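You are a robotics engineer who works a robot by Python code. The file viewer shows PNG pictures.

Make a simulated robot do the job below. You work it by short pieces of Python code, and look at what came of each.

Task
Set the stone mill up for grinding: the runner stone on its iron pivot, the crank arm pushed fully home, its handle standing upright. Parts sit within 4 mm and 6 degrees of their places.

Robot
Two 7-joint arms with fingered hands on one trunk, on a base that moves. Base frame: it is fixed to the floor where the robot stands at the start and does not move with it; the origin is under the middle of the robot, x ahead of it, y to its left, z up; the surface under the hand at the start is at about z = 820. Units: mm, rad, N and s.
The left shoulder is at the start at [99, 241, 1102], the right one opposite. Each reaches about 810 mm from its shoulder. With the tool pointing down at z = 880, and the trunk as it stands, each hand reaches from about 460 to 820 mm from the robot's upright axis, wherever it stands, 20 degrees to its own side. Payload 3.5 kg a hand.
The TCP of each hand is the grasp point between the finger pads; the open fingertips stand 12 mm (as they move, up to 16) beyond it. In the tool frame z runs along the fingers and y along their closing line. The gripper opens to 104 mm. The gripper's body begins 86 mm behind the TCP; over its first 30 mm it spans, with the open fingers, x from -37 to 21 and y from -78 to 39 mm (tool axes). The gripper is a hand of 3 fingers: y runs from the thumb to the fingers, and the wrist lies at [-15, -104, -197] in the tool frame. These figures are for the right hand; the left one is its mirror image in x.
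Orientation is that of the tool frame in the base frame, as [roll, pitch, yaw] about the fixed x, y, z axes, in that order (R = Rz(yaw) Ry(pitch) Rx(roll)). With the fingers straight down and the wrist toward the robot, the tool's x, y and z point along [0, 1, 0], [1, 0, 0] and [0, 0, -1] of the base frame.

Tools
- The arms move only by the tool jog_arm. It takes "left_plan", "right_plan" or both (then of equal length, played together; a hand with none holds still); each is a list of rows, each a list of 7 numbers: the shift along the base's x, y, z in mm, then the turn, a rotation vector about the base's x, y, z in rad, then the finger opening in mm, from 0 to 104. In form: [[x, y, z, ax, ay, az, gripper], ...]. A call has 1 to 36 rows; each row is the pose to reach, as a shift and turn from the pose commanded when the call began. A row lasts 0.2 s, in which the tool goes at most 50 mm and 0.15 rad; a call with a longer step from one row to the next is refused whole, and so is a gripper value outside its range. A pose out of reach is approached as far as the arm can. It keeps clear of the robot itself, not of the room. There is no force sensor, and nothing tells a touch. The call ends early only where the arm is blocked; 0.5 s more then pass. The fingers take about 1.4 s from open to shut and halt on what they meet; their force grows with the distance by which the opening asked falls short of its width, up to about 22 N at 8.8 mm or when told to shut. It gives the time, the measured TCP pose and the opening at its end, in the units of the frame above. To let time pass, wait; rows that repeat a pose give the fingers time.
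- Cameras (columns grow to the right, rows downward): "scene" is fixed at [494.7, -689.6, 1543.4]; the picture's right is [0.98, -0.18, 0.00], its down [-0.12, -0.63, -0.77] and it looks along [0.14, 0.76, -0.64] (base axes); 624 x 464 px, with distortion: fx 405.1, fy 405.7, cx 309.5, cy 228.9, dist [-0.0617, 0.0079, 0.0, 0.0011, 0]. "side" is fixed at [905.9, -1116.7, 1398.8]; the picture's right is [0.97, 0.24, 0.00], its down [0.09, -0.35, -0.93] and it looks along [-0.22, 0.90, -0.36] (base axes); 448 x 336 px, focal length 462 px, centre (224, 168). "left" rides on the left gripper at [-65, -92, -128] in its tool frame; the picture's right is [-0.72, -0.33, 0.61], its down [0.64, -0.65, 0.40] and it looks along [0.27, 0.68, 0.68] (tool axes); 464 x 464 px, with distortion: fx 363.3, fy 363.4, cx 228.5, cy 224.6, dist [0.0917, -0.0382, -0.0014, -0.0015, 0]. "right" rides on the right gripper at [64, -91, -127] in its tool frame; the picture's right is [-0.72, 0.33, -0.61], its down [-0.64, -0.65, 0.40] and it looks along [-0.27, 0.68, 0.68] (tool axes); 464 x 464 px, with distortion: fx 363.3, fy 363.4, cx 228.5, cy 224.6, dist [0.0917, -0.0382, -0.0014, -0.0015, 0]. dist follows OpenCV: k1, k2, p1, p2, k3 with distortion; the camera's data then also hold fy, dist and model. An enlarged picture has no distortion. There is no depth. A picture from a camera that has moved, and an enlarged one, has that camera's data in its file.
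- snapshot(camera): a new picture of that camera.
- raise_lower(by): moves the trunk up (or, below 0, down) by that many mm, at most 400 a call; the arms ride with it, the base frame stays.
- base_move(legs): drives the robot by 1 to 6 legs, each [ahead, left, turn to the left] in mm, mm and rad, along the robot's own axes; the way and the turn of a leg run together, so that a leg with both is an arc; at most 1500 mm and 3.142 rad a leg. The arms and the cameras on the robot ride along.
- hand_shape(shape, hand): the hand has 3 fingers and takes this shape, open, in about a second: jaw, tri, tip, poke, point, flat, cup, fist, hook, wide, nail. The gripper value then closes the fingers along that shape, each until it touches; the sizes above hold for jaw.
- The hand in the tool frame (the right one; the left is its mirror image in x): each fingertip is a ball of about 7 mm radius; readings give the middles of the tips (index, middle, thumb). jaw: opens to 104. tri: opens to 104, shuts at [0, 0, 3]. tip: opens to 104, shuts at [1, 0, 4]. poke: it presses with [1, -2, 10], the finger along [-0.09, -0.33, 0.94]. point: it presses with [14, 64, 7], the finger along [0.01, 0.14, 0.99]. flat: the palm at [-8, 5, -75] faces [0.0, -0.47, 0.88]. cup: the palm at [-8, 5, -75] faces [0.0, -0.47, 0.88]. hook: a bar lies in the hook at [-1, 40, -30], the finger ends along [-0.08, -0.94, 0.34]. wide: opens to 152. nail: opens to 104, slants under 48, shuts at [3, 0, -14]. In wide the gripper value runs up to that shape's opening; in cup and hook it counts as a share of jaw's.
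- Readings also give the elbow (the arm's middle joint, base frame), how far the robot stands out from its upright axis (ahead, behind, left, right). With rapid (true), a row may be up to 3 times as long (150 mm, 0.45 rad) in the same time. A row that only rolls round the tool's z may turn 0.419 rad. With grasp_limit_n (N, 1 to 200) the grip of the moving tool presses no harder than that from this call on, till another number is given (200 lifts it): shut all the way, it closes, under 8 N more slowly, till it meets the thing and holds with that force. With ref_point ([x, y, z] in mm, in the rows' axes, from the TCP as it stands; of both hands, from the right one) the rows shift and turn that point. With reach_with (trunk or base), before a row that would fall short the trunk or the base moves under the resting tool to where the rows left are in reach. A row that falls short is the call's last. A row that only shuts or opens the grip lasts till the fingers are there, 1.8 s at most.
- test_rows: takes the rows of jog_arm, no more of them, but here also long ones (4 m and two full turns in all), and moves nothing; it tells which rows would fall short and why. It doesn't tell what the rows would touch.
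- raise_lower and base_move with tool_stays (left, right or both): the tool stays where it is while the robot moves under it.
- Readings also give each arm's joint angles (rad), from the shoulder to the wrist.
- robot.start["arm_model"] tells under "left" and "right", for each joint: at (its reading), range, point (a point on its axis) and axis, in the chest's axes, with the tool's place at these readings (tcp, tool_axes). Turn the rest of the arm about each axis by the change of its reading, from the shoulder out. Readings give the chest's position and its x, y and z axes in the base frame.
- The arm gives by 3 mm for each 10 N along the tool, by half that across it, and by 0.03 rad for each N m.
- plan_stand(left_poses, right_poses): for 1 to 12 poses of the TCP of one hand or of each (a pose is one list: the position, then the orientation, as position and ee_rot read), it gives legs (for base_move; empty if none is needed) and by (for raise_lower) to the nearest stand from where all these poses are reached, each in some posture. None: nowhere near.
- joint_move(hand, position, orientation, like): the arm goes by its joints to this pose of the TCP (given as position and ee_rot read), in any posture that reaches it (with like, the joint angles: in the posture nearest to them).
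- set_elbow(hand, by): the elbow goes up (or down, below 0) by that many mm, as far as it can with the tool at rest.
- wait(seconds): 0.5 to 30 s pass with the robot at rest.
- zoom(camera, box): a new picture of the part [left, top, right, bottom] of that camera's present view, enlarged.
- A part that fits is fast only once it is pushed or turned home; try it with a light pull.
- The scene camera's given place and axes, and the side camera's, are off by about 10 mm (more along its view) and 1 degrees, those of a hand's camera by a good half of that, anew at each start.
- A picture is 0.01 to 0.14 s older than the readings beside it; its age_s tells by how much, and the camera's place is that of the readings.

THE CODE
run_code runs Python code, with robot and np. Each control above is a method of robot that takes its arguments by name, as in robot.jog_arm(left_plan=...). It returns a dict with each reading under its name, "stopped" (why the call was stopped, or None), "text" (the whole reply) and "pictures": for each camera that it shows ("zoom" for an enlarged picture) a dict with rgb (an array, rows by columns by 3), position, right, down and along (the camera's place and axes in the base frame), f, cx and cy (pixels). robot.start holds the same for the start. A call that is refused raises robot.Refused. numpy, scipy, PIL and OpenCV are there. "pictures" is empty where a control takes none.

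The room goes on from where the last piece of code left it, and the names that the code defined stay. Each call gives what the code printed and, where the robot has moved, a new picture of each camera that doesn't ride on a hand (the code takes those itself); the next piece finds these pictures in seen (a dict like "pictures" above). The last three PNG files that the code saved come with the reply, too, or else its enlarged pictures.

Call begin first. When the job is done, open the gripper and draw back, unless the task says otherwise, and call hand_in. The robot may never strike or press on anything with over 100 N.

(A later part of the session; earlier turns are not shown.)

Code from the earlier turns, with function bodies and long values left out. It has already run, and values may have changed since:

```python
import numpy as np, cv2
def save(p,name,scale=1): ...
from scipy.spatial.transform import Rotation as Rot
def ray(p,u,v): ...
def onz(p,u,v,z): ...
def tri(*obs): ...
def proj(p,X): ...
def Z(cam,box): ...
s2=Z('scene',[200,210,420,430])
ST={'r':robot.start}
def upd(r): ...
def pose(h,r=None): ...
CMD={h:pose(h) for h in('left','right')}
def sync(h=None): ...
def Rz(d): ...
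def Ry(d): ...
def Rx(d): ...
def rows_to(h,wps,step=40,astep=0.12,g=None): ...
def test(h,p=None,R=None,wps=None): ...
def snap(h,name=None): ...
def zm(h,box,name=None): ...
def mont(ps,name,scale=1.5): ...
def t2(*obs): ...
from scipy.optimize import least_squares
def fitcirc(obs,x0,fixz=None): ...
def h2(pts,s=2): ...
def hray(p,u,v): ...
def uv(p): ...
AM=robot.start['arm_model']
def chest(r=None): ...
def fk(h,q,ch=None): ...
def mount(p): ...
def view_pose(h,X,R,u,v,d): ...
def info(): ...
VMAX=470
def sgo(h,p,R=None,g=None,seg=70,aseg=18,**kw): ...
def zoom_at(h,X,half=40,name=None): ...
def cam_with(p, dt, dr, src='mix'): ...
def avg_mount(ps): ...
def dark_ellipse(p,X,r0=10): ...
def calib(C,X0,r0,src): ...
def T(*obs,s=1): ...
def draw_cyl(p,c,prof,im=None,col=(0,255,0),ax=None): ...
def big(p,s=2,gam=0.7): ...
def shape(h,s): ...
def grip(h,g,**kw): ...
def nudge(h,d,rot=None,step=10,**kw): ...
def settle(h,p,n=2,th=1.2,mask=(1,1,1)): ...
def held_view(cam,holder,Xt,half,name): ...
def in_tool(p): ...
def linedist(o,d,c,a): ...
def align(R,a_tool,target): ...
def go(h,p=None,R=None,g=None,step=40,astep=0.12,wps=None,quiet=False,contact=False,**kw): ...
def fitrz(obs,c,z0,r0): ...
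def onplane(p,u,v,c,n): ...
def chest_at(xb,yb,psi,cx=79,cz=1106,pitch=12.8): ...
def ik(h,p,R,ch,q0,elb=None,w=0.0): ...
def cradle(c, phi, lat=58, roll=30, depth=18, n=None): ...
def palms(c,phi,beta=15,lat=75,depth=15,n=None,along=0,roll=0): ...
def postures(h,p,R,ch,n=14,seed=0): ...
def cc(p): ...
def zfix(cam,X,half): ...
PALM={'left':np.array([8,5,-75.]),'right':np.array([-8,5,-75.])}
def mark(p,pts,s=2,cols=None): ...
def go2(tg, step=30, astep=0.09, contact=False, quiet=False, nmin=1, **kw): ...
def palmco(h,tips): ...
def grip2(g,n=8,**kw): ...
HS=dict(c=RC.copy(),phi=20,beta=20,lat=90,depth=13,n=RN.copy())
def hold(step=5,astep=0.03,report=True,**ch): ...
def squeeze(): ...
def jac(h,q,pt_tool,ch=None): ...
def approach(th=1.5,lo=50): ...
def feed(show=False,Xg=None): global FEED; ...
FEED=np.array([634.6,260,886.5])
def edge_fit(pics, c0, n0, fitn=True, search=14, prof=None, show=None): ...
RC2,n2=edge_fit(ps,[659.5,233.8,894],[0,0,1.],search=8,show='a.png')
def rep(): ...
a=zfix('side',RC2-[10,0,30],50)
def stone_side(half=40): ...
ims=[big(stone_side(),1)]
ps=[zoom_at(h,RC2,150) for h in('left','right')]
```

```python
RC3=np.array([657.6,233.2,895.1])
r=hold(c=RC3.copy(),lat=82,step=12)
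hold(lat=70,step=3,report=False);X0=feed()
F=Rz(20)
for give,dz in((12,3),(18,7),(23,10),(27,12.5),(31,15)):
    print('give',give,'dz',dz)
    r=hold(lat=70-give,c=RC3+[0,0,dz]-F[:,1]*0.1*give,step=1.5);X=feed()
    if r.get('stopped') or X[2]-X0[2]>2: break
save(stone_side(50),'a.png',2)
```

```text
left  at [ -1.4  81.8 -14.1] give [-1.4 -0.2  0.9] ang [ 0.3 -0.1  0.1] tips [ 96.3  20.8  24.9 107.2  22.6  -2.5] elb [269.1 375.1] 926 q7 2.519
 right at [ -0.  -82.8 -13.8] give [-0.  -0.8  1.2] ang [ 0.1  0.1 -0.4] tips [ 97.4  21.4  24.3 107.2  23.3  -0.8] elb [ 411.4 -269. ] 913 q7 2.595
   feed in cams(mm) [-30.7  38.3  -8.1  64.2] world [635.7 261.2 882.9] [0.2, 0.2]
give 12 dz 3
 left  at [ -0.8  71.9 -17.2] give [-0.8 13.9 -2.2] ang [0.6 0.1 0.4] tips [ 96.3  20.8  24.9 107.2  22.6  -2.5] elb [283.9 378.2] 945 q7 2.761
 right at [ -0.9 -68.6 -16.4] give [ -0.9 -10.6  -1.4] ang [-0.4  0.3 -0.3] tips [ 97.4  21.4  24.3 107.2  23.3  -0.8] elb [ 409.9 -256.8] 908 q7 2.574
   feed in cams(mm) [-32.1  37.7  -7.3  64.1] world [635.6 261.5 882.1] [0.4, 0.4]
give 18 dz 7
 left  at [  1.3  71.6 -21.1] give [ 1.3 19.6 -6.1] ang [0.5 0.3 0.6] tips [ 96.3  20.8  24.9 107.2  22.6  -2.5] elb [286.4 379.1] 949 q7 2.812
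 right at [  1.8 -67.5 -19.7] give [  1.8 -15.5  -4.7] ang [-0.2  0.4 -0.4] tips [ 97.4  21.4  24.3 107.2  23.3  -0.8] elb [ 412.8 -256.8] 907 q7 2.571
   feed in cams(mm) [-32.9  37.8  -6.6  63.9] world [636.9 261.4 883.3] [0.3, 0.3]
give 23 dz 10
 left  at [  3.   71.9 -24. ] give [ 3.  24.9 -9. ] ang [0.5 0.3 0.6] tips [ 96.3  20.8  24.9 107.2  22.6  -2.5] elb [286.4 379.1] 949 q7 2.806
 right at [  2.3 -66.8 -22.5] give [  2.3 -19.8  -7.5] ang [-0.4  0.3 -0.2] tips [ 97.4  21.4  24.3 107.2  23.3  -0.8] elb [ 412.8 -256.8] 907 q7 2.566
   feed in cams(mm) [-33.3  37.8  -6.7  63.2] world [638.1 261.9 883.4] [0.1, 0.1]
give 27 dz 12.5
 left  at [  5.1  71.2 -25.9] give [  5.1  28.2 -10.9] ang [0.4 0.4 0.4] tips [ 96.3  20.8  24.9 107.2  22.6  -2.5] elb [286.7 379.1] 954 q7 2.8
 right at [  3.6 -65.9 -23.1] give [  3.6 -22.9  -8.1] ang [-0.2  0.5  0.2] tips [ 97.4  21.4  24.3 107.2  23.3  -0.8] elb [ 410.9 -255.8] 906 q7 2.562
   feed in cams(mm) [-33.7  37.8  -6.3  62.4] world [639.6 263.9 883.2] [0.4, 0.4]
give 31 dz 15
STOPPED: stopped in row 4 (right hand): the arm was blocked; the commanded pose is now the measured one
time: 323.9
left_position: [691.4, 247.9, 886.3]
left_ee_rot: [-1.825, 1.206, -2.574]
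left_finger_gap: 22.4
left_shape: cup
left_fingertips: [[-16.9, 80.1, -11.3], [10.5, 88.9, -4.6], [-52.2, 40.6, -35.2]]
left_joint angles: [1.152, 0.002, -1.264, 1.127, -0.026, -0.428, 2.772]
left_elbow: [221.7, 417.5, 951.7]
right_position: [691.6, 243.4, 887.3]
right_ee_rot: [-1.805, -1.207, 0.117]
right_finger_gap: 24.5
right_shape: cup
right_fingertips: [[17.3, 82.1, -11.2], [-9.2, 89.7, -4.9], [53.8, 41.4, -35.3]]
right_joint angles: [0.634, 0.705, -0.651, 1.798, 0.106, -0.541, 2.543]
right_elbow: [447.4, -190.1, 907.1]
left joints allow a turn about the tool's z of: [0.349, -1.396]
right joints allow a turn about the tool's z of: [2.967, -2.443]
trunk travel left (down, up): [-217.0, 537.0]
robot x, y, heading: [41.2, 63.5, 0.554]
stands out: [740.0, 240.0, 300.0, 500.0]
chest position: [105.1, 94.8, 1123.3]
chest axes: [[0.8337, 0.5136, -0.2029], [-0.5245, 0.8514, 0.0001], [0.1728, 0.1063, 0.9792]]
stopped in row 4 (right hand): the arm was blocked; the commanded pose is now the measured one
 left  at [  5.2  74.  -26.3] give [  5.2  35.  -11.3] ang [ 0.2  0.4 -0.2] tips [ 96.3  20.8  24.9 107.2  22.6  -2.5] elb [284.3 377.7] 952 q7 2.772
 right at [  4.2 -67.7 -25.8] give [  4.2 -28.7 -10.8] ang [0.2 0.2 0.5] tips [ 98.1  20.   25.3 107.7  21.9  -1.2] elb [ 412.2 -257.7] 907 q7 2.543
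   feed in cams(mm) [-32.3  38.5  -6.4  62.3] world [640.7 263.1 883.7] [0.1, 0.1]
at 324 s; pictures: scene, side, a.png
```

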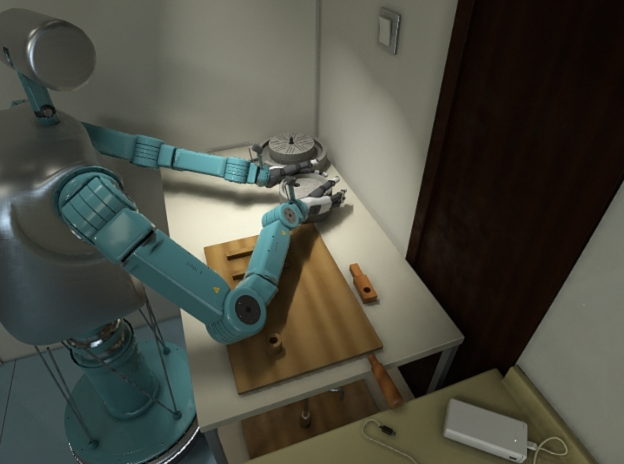

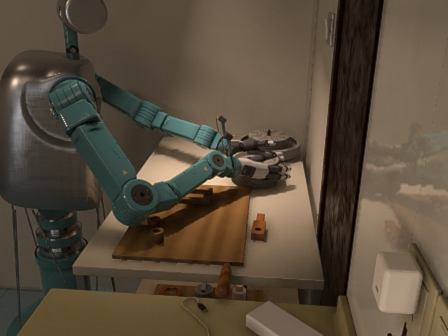

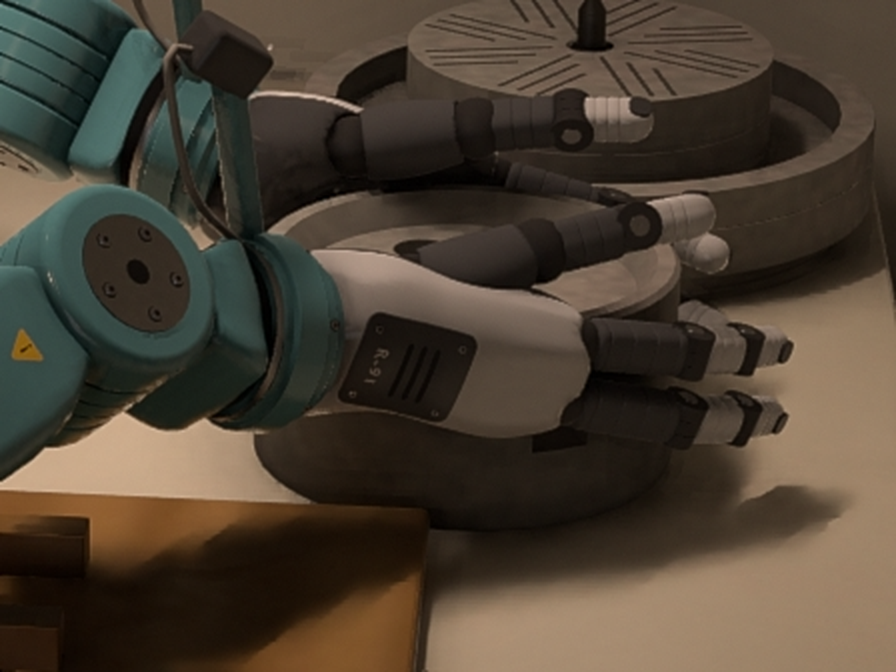

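```python
sync();print(CMD['left'][0],CMD['right'][0])
RC4=RC3+(FEED-np.array([635.4,261.1,883.2]))*[1,1,0];print(RC4)
hold(c=RC4.copy(),lat=90,step=3)
X0=feed()
a=zfix('side',np.array([470,-190,870.]),50);save(a,'a.png',2)
C=palms(**HS)
for d in(15,22,28,34,40,46):
    go('right',C['right'][0]+F[:,1]*d,step=2,contact=True,quiet=True);t,R=pose('right')
    print(d,'give',F.T@(t+R@PALM['right']-CMD['right'][0]-CMD['right'][1]@PALM['right']));X=feed()
    if np.linalg.norm(X-X0)>6: break
```

```text
[691.4 247.9 886.3] [691.6 243.4 887.3]
[662.9 235.2 895.1]
 left  at [  0.4  89.7 -16.3] give [ 0.4 -0.3 -1.3] ang [0.2 0.2 0.4] tips [ 96.3  20.8  24.9 107.2  22.6  -2.5] elb [276.1 383.2] 938 q7 2.632
 right at [ -0.9 -89.4 -12.6] give [-0.9  0.6  2.4] ang [-0.4  0.1 -0.6] tips [ 97.3  21.7  25.4 107.3  23.1  -1.3] elb [ 408.1 -270.3] 909 q7 2.543
   feed in cams(mm) [-18.6  48.7 -16.9  72.2] world [640.6 264.3 883. ] [0.3, 0.3]
15 give [-1.1  3.1  1.1]
   feed in cams(mm) [-18.9  48.6  -9.6  64.8] world [640.3 264.2 882.6] [0.2, 0.2]
22 give [ 0.1 -1.6  1. ]
   feed in cams(mm) [-19.4  48.   -8.5  64.1] world [640.2 263.6 883.1] [0.0, 0.0]
28 give [-0.6 -3.4  1. ]
   feed in cams(mm) [-22.6  45.8  -8.3  64.4] world [638.4 267.8 882.8] [0.2, 0.2]
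34 give [ 0.7 -2.8  1.7]
   feed in cams(mm) [-27.2  42.2  -8.6  64.1] world [636.  273.9 883.9] [0.5, 0.5]
at 331 s; pictures: scene, side, a.png
```

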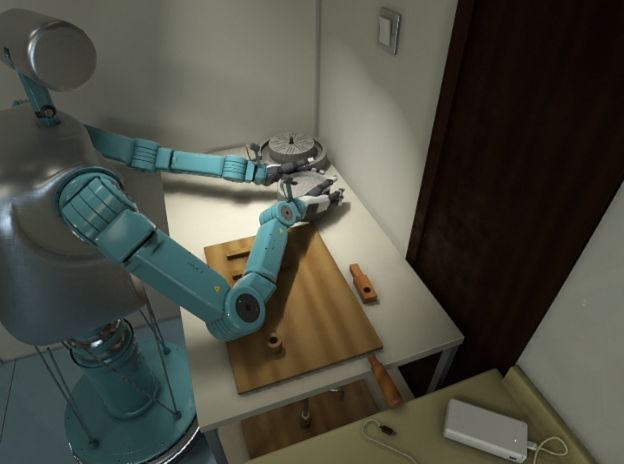

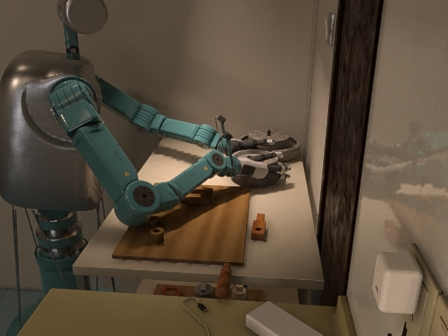

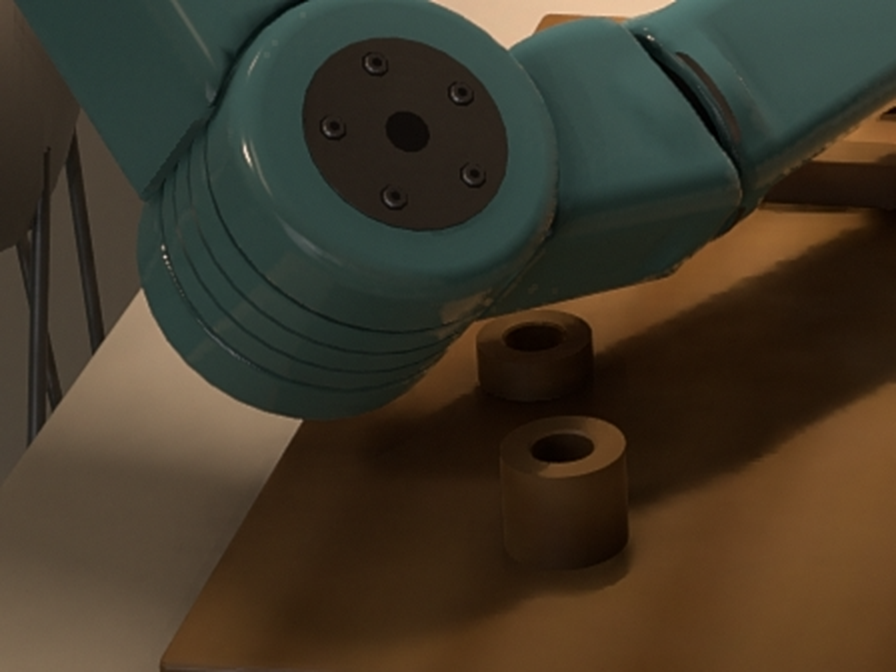

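```python
RC5=RC4+(FEED-np.array([640.6,264.3,883.]))*[1,1,0];print(RC5)
hold(c=RC5.copy(),lat=80,step=4,report=False)
hold(lat=61,step=3)
def turn_feed(dphi,c_old,c_new):
    global FEED
    FEED=c_new+Rz(dphi)@(FEED-c_old)
c_new=np.array([635,232,895.1])
C=palms(**{**HS,'c':c_new,'phi':-5,'lat':75})
for h in C: print(test(h,*C[h]).split('\n')[0])
hold(c=c_new+[0,0,2],step=4,report=False)
r=hold(phi=7,step=6,astep=0.04)
turn_feed(-13,RC5,c_new);feed(True)
```

```text
[658.3 244.9 895.1]
 left  at [  0.8  69.3 -15. ] give [0.8 8.3 0. ] ang [0.9 0.3 0.6] tips [ 96.3  20.8  24.9 107.2  22.6  -2.5] elb [278.  377.6] 936 q7 2.618
 right at [ -0.5 -68.4 -12.3] give [-0.5 -7.4  2.7] ang [-0.9  0.1 -0.6] tips [ 97.3  21.7  25.4 107.3  23.1  -1.3] elb [ 412.2 -245.7] 900 q7 2.525
every row is in reach
every row is in reach
STOPPED: stopped in row 3 (right hand): the arm was blocked; the commanded pose is now the measured one
time: 337.2
left_position: [664.2, 247.5, 882.0]
left_ee_rot: [-1.833, 1.208, -2.613]
left_finger_gap: 22.4
left_shape: cup
left_fingertips: [[-16.9, 80.1, -11.3], [10.5, 88.9, -4.6], [-52.2, 40.6, -35.2]]
left_joint angles: [1.059, 0.068, -1.183, 1.286, 0.033, -0.468, 2.604]
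left_elbow: [199.7, 430.8, 928.7]
right_position: [666.2, 240.6, 884.6]
right_ee_rot: [-1.853, -1.219, 0.128]
right_finger_gap: 24.6
right_shape: cup
right_fingertips: [[17.4, 80.6, -10.0], [-9.3, 88.8, -4.1], [53.8, 41.4, -35.3]]
right_joint angles: [0.59, 0.716, -0.679, 1.904, -0.049, -0.641, 2.669]
right_elbow: [438.1, -201.7, 900.9]
left joints allow a turn about the tool's z of: [0.698, -1.571]
right joints allow a turn about the tool's z of: [2.793, -6.109]
trunk travel left (down, up): [-217.0, 537.0]
robot x, y, heading: [41.3, 63.6, 0.554]
stands out: [717.0, 240.0, 306.0, 502.0]
chest position: [107.3, 95.5, 1123.9]
chest axes: [[0.8335, 0.5135, -0.2038], [-0.5245, 0.8514, -0.0001], [0.1734, 0.107, 0.979]]
stopped in row 3 (right hand): the arm was blocked; the commanded pose is now the measured one
 left  at [-13.4  73.  -17.4] give [-13.4  12.   -2.4] ang [ 0.4  0.3 11. ] tips [ 96.3  20.8  24.9 107.2  22.6  -2.5] elb [264.6 394.3] 929 q7 2.604
 right at [ 14.6 -68.8 -14.5] give [14.6 -7.8  0.5] ang [-0.9 -0.3 11.5] tips [ 97.3  21.7  25.4 107.3  23.1  -1.3] elb [ 401.2 -267.8] 901 q7 2.669
   feed in cams(mm) [-29.2  36.3  -8.3  63. ] world [616.7 263.5 882.2] [0.1, 0.1]
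at 337 s; pictures: scene, side, b.png
```

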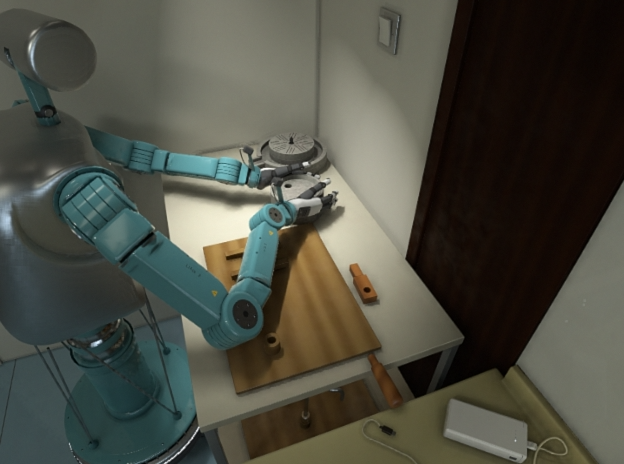

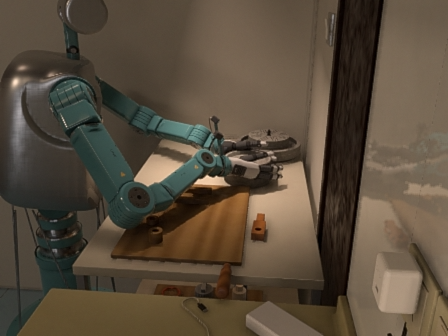

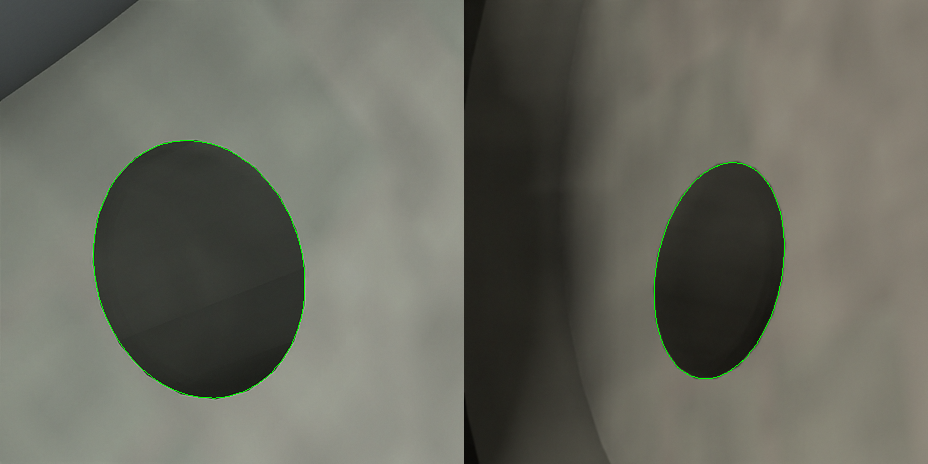

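```python
sync()
E=np.array(ST['r']['right_elbow'])
a=zfix('side',E-[0,0,35],45);b=zfix('scene',E-[0,0,35],70)
q=ST['r']['right_joint angles'];_,_,pts=fk('right',q)
def axis_of(h,q,i):
    qq=np.array(q,float);_,R0,_=fk(h,qq);qq[i]+=0.01;_,R1,_=fk(h,qq);return Rot.from_matrix(R1@R0.T).as_rotvec()/0.01
print('elbow axis',axis_of('right',q,3)*100,pts[3])
save(a,'a.png',2);save(b,'b.png',1.5)
upd(robot.set_elbow(hand='right',by=70));info()
```

```text
elbow axis [ 64.  -29.5  70.9] [ 440.9 -198.   906.4]
left tcp [664.2 247.4 881.9] elbow [199.7, 430.8, 928.7] uv [264.6 394.3] wrist uv [499.6 238.1] [549.6 221.3] q [1.059, 0.068, -1.182, 1.286, 0.031, -0.468, 2.604]
right tcp [666.5 240.4 884.7] elbow [472.8, -207.3, 946.5] uv [ 434.6 -278.7] wrist uv [542.2 -21.6] [584.6  10. ] q [0.791, 0.848, -0.976, 1.904, -0.192, -0.665, 3.014]
base [41.3, 63.5, 0.554] out [717.0, 240.0, 306.0, 526.0] chest [107.3, 95.6, 1123.8] [-217.0, 537.0]
at 338 s; pictures: scene, side, a.png, b.png
```

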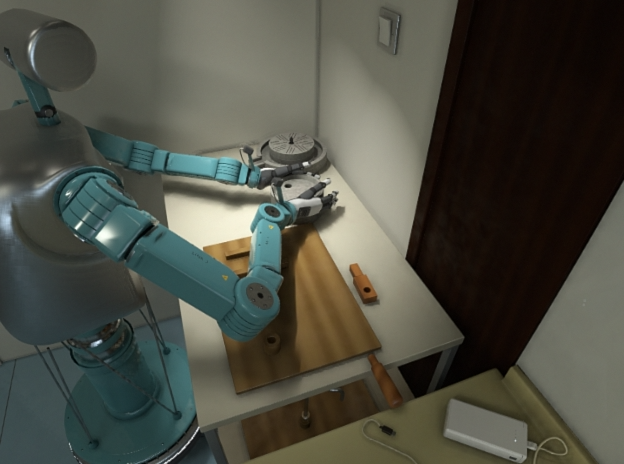

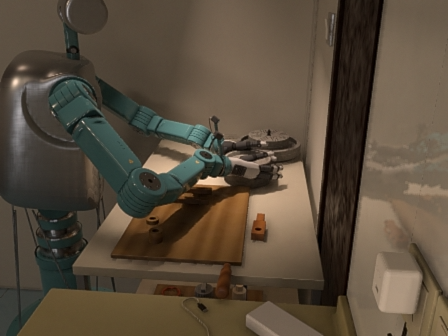

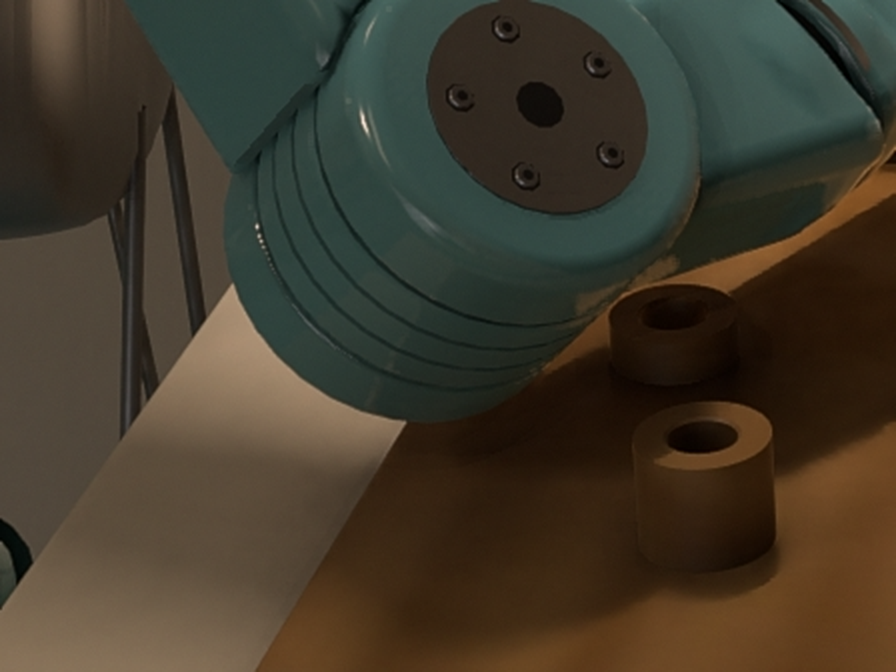

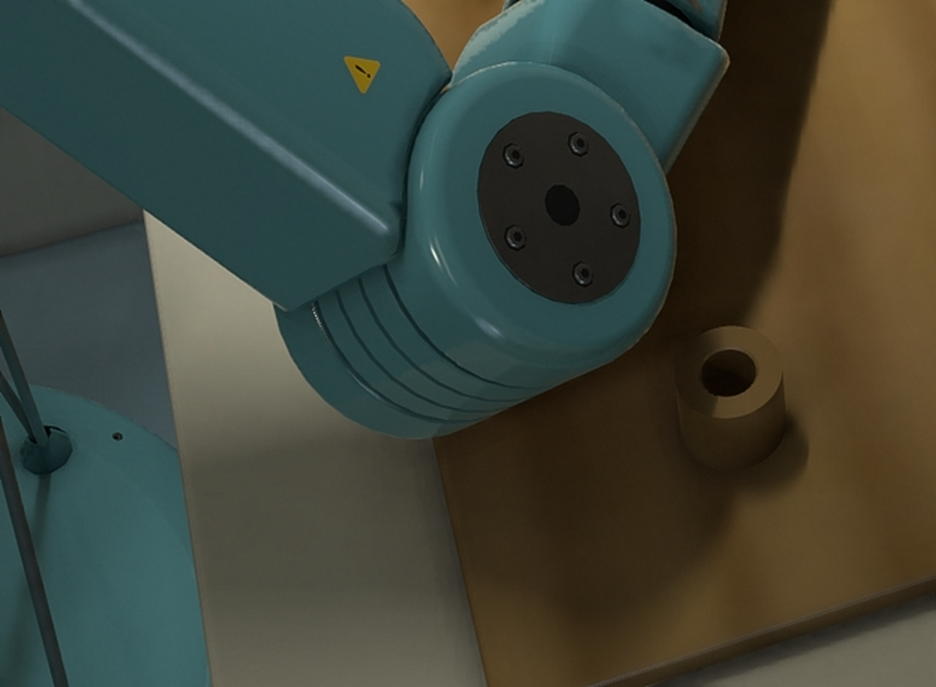

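```python
RC6=np.array([639.5,236.5,895.1])
HS.update(c=RC6.copy(),phi=18.5,lat=85);hold(step=4,report=False)
hold(c=RC6+[0,0,70],lat=90,phi=22,roll=0,step=15)
upd(robot.set_elbow(hand='right',by=40));info()
ps=[zoom_at(h,RC6,150) for h in('left','right')]
X=feed();RC6,n6=edge_fit(ps,X+Rz(-2)@np.array([22.3,-27.8,12]),[0,0,1.],search=10,show='a.png')
def ik_q7(h,p,R,ch,q0,q7):
    lo,hi=np.array(AM[h]['range']).T
    def res(q):
        pp,RR,pts=fk(h,q,ch)
        return np.array(list(pp-p)+list(Rot.from_matrix(RR@R.T).as_rotvec()*300)+[(q[6]-q7)*30])
    s=least_squares(res,np.clip(q0,lo+1e-3,hi-1e-3),bounds=(lo,hi),max_nfev=60);pp,RR,pts=fk(h,s.x,ch)
    return s.x,np.linalg.norm(s.fun[:6]),pts
for cz,cx,pit in((1123,72,11.8),(1223,35,7)):
  ch=chest_at(41,63.5,31.7,cx,cz,pit)
  for beta,phi,roll in((20,20,5),(20,30,0),(30,20,0),(30,30,0),(35,30,0),(30,30,-10)):
    C=palms(RC6,phi,beta,lat=60,depth=15,roll=roll);o=[]
    for h in('left','right'):
        q,e,pts=ik_q7(h,*C[h],ch,np.array(ST['r'][h+'_joint angles']),2.55)
        o.append('%s e%.0f d%.0f elbow %s z%.0f'%(h,e,np.linalg.norm(pts[5]-pts[1]),uv(pts[3]),pts[3][2]))
    print(cz,beta,phi,roll,' | '.join(o))
```

```text
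left  at [ -0.   86.2 -14. ] give [-0.  -3.8  1. ] ang [-0.2 -0.1  0.1] tips [ 96.3  20.8  24.9 107.2  22.6  -2.5] elb [275.5 413.9] 957 q7 2.55
 right at [  2.1 -88.4 -15.1] give [ 2.1  1.6 -0.1] ang [-0.1 -0.2 -0.1] tips [ 97.3  21.7  25.4 107.3  23.1  -1.3] elb [ 438.5 -287.4] 959 q7 2.566
left tcp [662.6 265.9 947. ] elbow [208.4, 452.0, 960.9] uv [276.5 413.8] wrist uv [494.2 239.3] [545.1 227.2] q [1.183, 0.122, -1.183, 1.47, 0.126, -0.735, 2.576]
right tcp [678.8 230.7 947.4] elbow [493.5, -223.0, 992.9] uv [ 452.5 -297.5] wrist uv [560.8 -39.4] [601.5  -6.6] q [0.995, 0.976, -1.023, 1.991, 0.141, -0.693, 2.81]
base [41.3, 63.5, 0.554] out [723.0, 240.0, 318.0, 551.0] chest [107.5, 95.4, 1123.8] [-217.0, 537.0]
   feed in cams(mm) [-50.1  61.   12.4  78.4] world [617.  263.8 882.8] [0.4, 0.4]
runner [636.9 234.8 895.1] tilt [-0.7 -0.1] pts 557 med 0.9723779620832654
1123 20 20 5 left e0 d506 elbow [260.6 369.6] z917 | right e0 d391 elbow [ 393.5 -248.1] z894
1123 20 30 0 left e0 d501 elbow [249.7 334.4] z899 | right e0 d406 elbow [ 432.2 -271.9] z946
1123 30 20 0 left e0 d505 elbow [285.8 388.9] z956 | right e0 d386 elbow [ 427.4 -257. ] z930
1123 30 30 0 left e0 d499 elbow [267.5 349.9] z920 | right e0 d404 elbow [ 456.2 -274.8] z982
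1123 35 30 0 left e0 d501 elbow [275.8 355.1] z931 | right e0 d405 elbow [ 467.5 -273.7] z1002
1123 30 30 -10 left e0 d504 elbow [284.9 356.5] z943 | right e0 d399 elbow [ 469.3 -269.2] z1000
1223 20 20 5 left e0 d580 elbow [249.7 271. ] z1040 | right e0 d479 elbow [ 349.8 -209.4] z969
1223 20 30 0 left e3 d570 elbow [225.8 249.2] z1016 | right e0 d491 elbow [ 392.1 -229.2] z1008
1223 30 20 0 left e0 d574 elbow [265.  303.3] z1060 | right e0 d470 elbow [ 386.8 -227.1] z1002
1223 30 30 0 left e0 d568 elbow [241.9 278.8] z1029 | right e0 d485 elbow [ 422.7 -237.3] z1045
1223 35 30 0 left e0 d567 elbow [251.3 290.3] z1040 | right e0 d485 elbow [ 437.5 -236.8] z1066
1223 30 30 -10 left e0 d570 elbow [252.1 277.4] z1042 | right e0 d480 elbow [ 430.8 -233.8] z1054
at 342 s; pictures: scene, side, a.png
```

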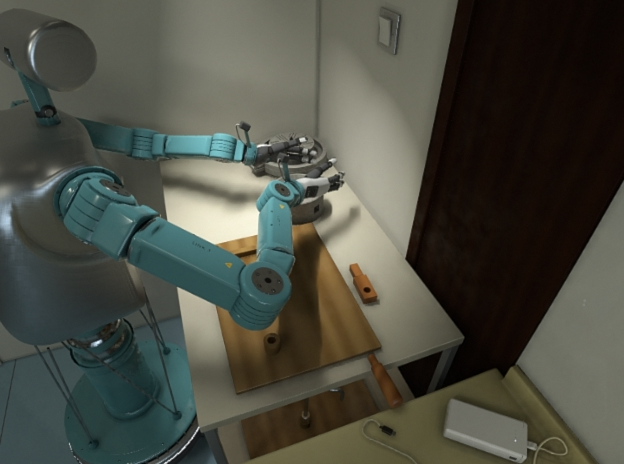

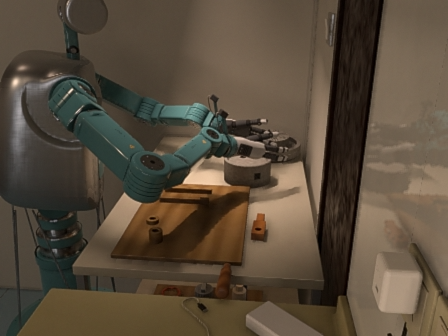

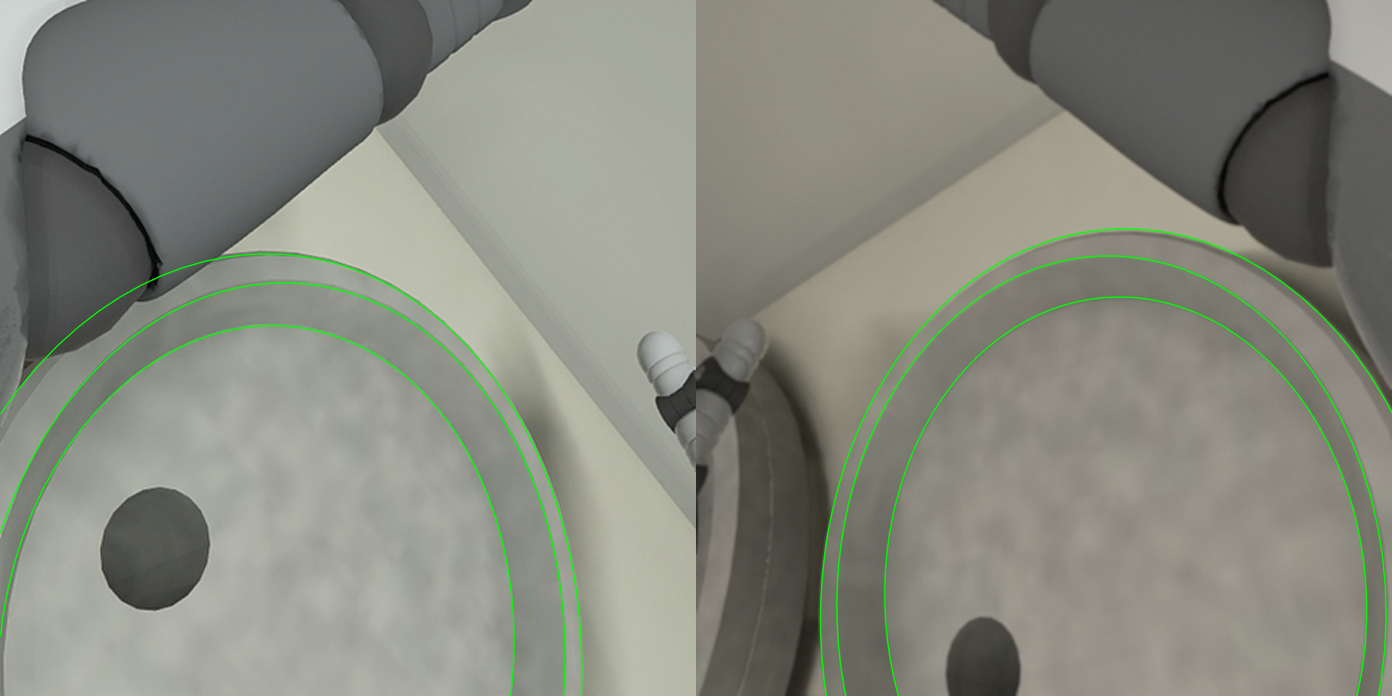

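```python
s2n=Z('scene',[200,210,420,430])
im=np.asarray(s2n['rgb']).astype(float);im0=np.asarray(s2['rgb']).astype(float)
mont([s2,s2n],'a.png',1)
sync()
upd(robot.raise_lower(by=45,tool_stays='both'));sync();info();print(ST['r']['chest axes'])
def guard():
    r=ST['r']
    assert not r.get('stopped'),'stopped'
    for h in('left','right'):
        e=r[h+'_elbow'];u,v=uv(e)
        assert v<VMAX,(h,'elbow near wall',v)
        assert e[2]>(935 if u>300 else 915 if u>225 else 0),(h,'elbow low',u,e[2])
grip2(22,3)
HS.update(c=RC6+[0,0,50],phi=33,beta=25,lat=86,depth=12,roll=0);hold(step=15);guard()
```

```text
left tcp [662.3 265.6 947. ] elbow [193.8, 432.0, 991.6] uv [259.  396.4] wrist uv [491.9 239.6] [542.8 227.6] q [1.096, 0.089, -1.203, 1.314, 0.052, -0.592, 2.609]
right tcp [677.6 230.6 948. ] elbow [481.2, -218.5, 1025.3] uv [ 441.1 -291.1] wrist uv [559.  -39.3] [599.7  -6.5] q [0.911, 0.913, -1.063, 1.852, 0.01, -0.593, 2.88]
base [41.3, 63.6, 0.554] out [723.0, 240.0, 311.0, 538.0] chest [92.5, 87.5, 1165.7] [-262.0, 492.0]
[[0.8402, 0.5176, -0.1617], [-0.5245, 0.8514, 0.0], [0.1377, 0.0848, 0.9868]]
22 left [ 89.3  30.9  22.9 100.2  33.3  -2.   50.2  18.3  60.2] radius [ 94.8 103. ]
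22 right [89.3 32.1 23.4 99.8 34.7 -0.6 50.8 17.9 61.8] radius [ 94.2 102.1]
 left  at [ -1.1  84.6 -10. ] give [-1.1 -1.4  2. ] ang [ 0.4 -0.3 -0.1] tips [ 89.3  30.9  22.9 100.2  33.3  -2. ] elb [253.9 372.7] 972 q7 2.702
 right at [ -0.2 -85.8 -12.2] give [-0.2  0.2 -0.2] ang [-0.1 -0.1 -0. ] tips [89.3 32.1 23.4 99.8 34.7 -0.6] elb [ 451.1 -290.1] 1046 q7 2.543
at 347 s; pictures: scene, side, a.png
```

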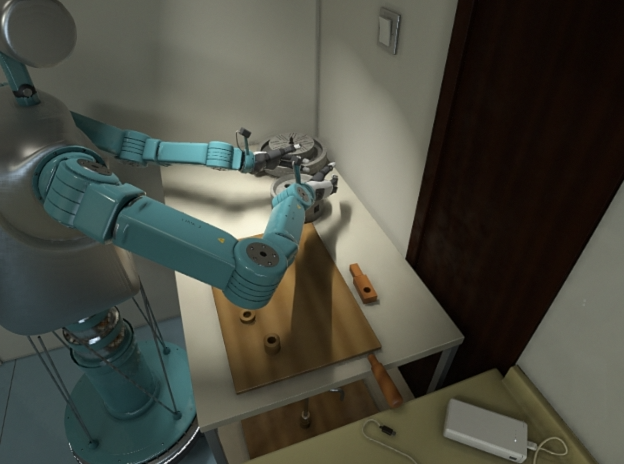

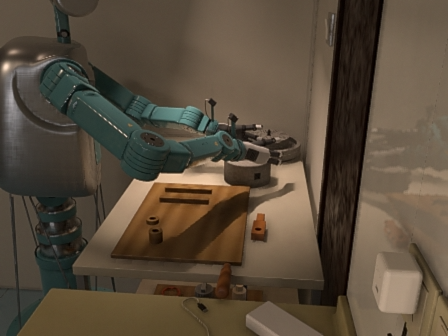

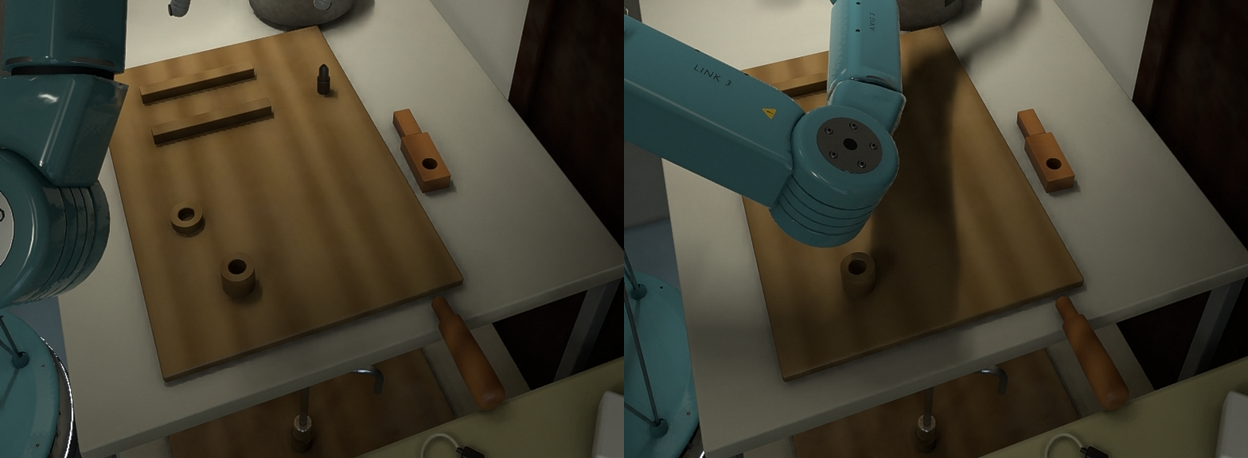

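```python
hold(c=RC6+[0,0,20],step=12,report=False);guard()
hold(c=RC6.copy(),lat=80,step=8);guard()
X0=feed()
hold(lat=61,step=3);guard()
for phi in(27,21,15):
    d=phi-HS['phi'];hold(phi=phi,step=6,astep=0.04);guard();turn_feed(d,RC6,RC6)
X=feed(True)
```

```text
left  at [ -0.1  79.4 -11. ] give [-0.1 -0.6  1. ] ang [ 0.3 -0.1  0. ] tips [ 89.3  30.9  22.9 100.2  33.3  -2. ] elb [247.4 353. ] 959 q7 2.789
 right at [  1.2 -80.4 -12.7] give [ 1.2 -0.4 -0.7] ang [-0.2 -0.   0. ] tips [89.3 32.1 23.4 99.8 34.7 -0.6] elb [ 442.2 -281. ] 1010 q7 2.534
   feed in cams(mm) [-22.2  34.2 -19.3  61. ] world [616.6 263.2 882.4] [0.2, 0.2]
 left  at [  1.3  69.3 -11.9] give [1.3 8.3 0.1] ang [ 0.7 -0.1  0.2] tips [ 89.3  30.9  22.9 100.2  33.3  -2. ] elb [268.4 356.9] 984 q7 2.985
 right at [  0.9 -69.9 -11.6] give [ 0.9 -8.9  0.4] ang [-0.5  0.3 -0.2] tips [89.3 32.1 23.4 99.8 34.7 -0.6] elb [ 440.6 -266.3] 1006 q7 2.532
 left  at [  1.4  68.6 -12.4] give [ 1.4  7.6 -0.4] ang [0.8 0.2 0.4] tips [ 89.3  30.9  22.9 100.2  33.3  -2. ] elb [270.8 368.2] 989 q7 2.913
 right at [  4.7 -69.9 -12.2] give [ 4.7 -8.9 -0.2] ang [-0.4  0.3  1. ] tips [89.3 32.1 23.4 99.8 34.7 -0.6] elb [ 428.4 -265. ] 990 q7 2.581
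 left  at [  1.9  67.8 -12.8] give [ 1.9  6.8 -0.8] ang [0.4 0.1 0.5] tips [ 89.3  30.9  22.9 100.2  33.3  -2. ] elb [267.8 372.2] 990 q7 2.749
 right at [  6.5 -69.7 -13.1] give [ 6.5 -8.7 -1.1] ang [-0.4  0.1  0.9] tips [89.3 32.1 23.4 99.8 34.7 -0.6] elb [ 409.8 -257.9] 963 q7 2.583
 left  at [ -0.2  69.7 -12.8] give [-0.2  8.7 -0.8] ang [0.5 0.3 0.4] tips [ 89.3  30.9  22.9 100.2  33.3  -2. ] elb [273.1 376. ] 998 q7 2.548
 right at [  4.7 -68.9 -12.2] give [ 4.7 -7.9 -0.2] ang [-0.3  0.3  0.8] tips [89.3 32.1 23.4 99.8 34.7 -0.6] elb [ 392.8 -242.9] 939 q7 2.573
   feed in cams(mm) [-31.7  34.2 -11.9  63.2] world [619.8 266.2 882.8] [0.3, 0.3]
at 353 s; pictures: scene, side, b.png
```

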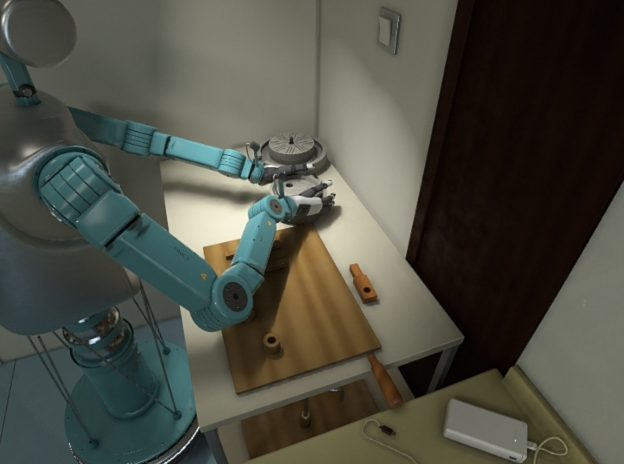

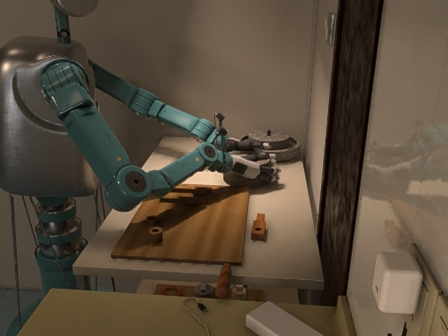

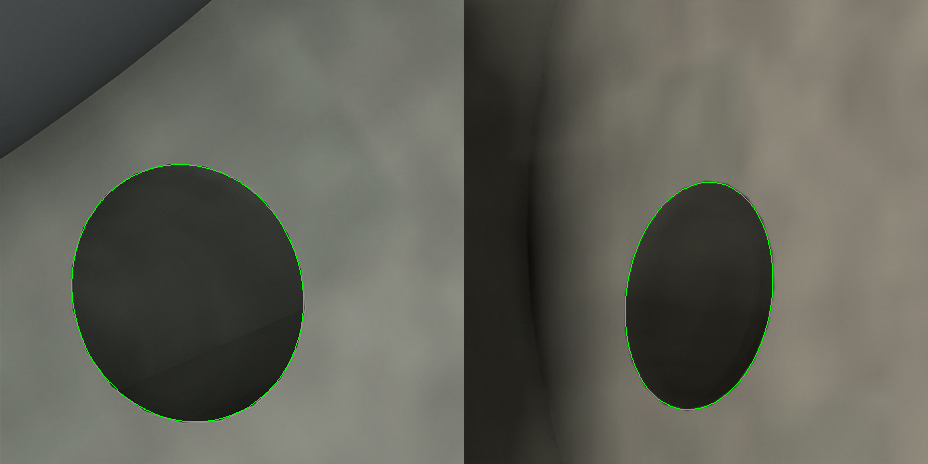

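```python
hold(lat=86,step=4,report=False)
hold(phi=26,c=RC6+[0,0,60],step=15);guard()
def measure(c0,show=None):
    X=feed();ps=[zoom_at(h,c0,150) for h in('left','right')]
    c,n=edge_fit(ps,c0,[0,0,1.],search=12,show=show)
    print('feed dir',np.degrees(np.arctan2(*(X-c)[1::-1])),np.linalg.norm((X-c)[:2]));return c,n,X
RC7,n7,X=measure(RC6+[2,1,0],'a.png')
hold(c=RC7.copy(),lat=86,step=12);guard()
F=Rz(26);C=palms(**HS)
for h,sg,ds in(('left',-1,(10,18,22,26,30,34)),('right',1,(0,6,10,14,18,22))):
    X0=feed()
    for d in ds:
        go(h,C[h][0]+sg*F[:,1]*d,step=2,contact=True,quiet=True);t,R=pose(h)
        print(h,d,'give',F.T@(t+R@PALM[h]-CMD[h][0]-CMD[h][1]@PALM[h]));X=feed()
        if np.linalg.norm(X-X0)>8: break
    go(h,C[h][0],step=5,contact=True,quiet=True)
```

```text
 left  at [  0.3  86.6 -11. ] give [0.3 0.6 1. ] ang [ 0.5 -0.  -0. ] tips [ 89.3  30.9  22.9 100.2  33.3  -2. ] elb [263.5 394. ] 994 q7 2.656
 right at [  0.7 -86.4 -13.7] give [ 0.7 -0.4 -1.7] ang [-0.   0.1 -0. ] tips [89.3 32.1 23.4 99.8 34.7 -0.6] elb [ 423.9 -283.6] 996 q7 2.409
   feed in cams(mm) [-42.   48.5   6.1  67.3] world [620.8 266.3 882.8] [0.5, 0.5]
runner [635.5 233.2 894.4] tilt [-1.1 -0.5] pts 582 med 0.9999064673995451
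feed dir 113.91818611531262 36.22672362295934
 left  at [  0.7  84.6 -10. ] give [ 0.7 -1.4  2. ] ang [ 0.4 -0.1 -0.2] tips [ 89.3  30.9  22.9 100.2  33.3  -2. ] elb [250.5 372. ] 967 q7 2.667
 right at [ -1.2 -85.3 -11.5] give [-1.2  0.7  0.5] ang [ 0.   0.  -0.1] tips [89.3 32.1 23.4 99.8 34.7 -0.6] elb [ 408.9 -272.9] 965 q7 2.396
   feed in cams(mm) [-17.3  35.5 -23.5  61.4] world [620.2 265.8 883.6] [0.1, 0.1]
left 10 give [ 0.1 -0.9  1.6]
   feed in cams(mm) [-23.9  30.3 -23.6  61.6] world [620.2 265.8 883.5] [0.1, 0.1]
left 18 give [1.5 2.1 0.8]
   feed in cams(mm) [-27.7  27.9 -23.3  61.1] world [620.2 265.7 883.6] [0.0, 0.0]
left 22 give [1.4 5.4 0.7]
   feed in cams(mm) [-28.3  27.6 -23.   60.8] world [620.5 265.8 883.8] [0.0, 0.0]
left 26 give [2.3 5.2 0.2]
   feed in cams(mm) [-28.1  27.6 -21.   58.9] world [622.9 261.7 883.9] [0.1, 0.1]
left 30 give [2.7 6.1 0.5]
   feed in cams(mm) [-28.5  27.8 -19.1  57.4] world [624.5 259.1 883.4] [0.1, 0.1]
left 34 give [2.8 9.9 0.5]
   feed in cams(mm) [-28.6  27.8 -18.8  57.2] world [624.6 259.  883.4] [0.1, 0.1]
   feed in cams(mm) [-10.9  40.4 -19.4  57.7] world [624.5 258.5 883.1] [0.1, 0.1]
right 0 give [-0.   0.2 -0.8]
   feed in cams(mm) [-10.7  40.4 -19.4  57.7] world [624.6 258.5 883.1] [0.1, 0.1]
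right 6 give [ 1.2 -1.   0.6]
   feed in cams(mm) [-10.8  40.4 -16.5  56.5] world [624.6 258.6 883.4] [0.3, 0.3]
right 10 give [ 1.4 -3.6  0.4]
   feed in cams(mm) [-11.1  40.1 -15.7  55.2] world [624.7 258.3 882.8] [0.0, 0.0]
right 14 give [ 1.5 -6.2  0.1]
   feed in cams(mm) [-11.5  40.  -15.3  54.9] world [624.6 258.3 883.8] [0.2, 0.2]
right 18 give [ 1.9 -5.  -0.4]
   feed in cams(mm) [-14.2  38.  -15.3  55.4] world [621.8 262.1 884.6] [0.3, 0.3]
right 22 give [ 2.3 -6.3 -0.5]
   feed in cams(mm) [-16.4  36.5 -15.3  55.6] world [620.7 264.6 884.2] [0.2, 0.2]
at 371 s; pictures: scene, side, a.png
```

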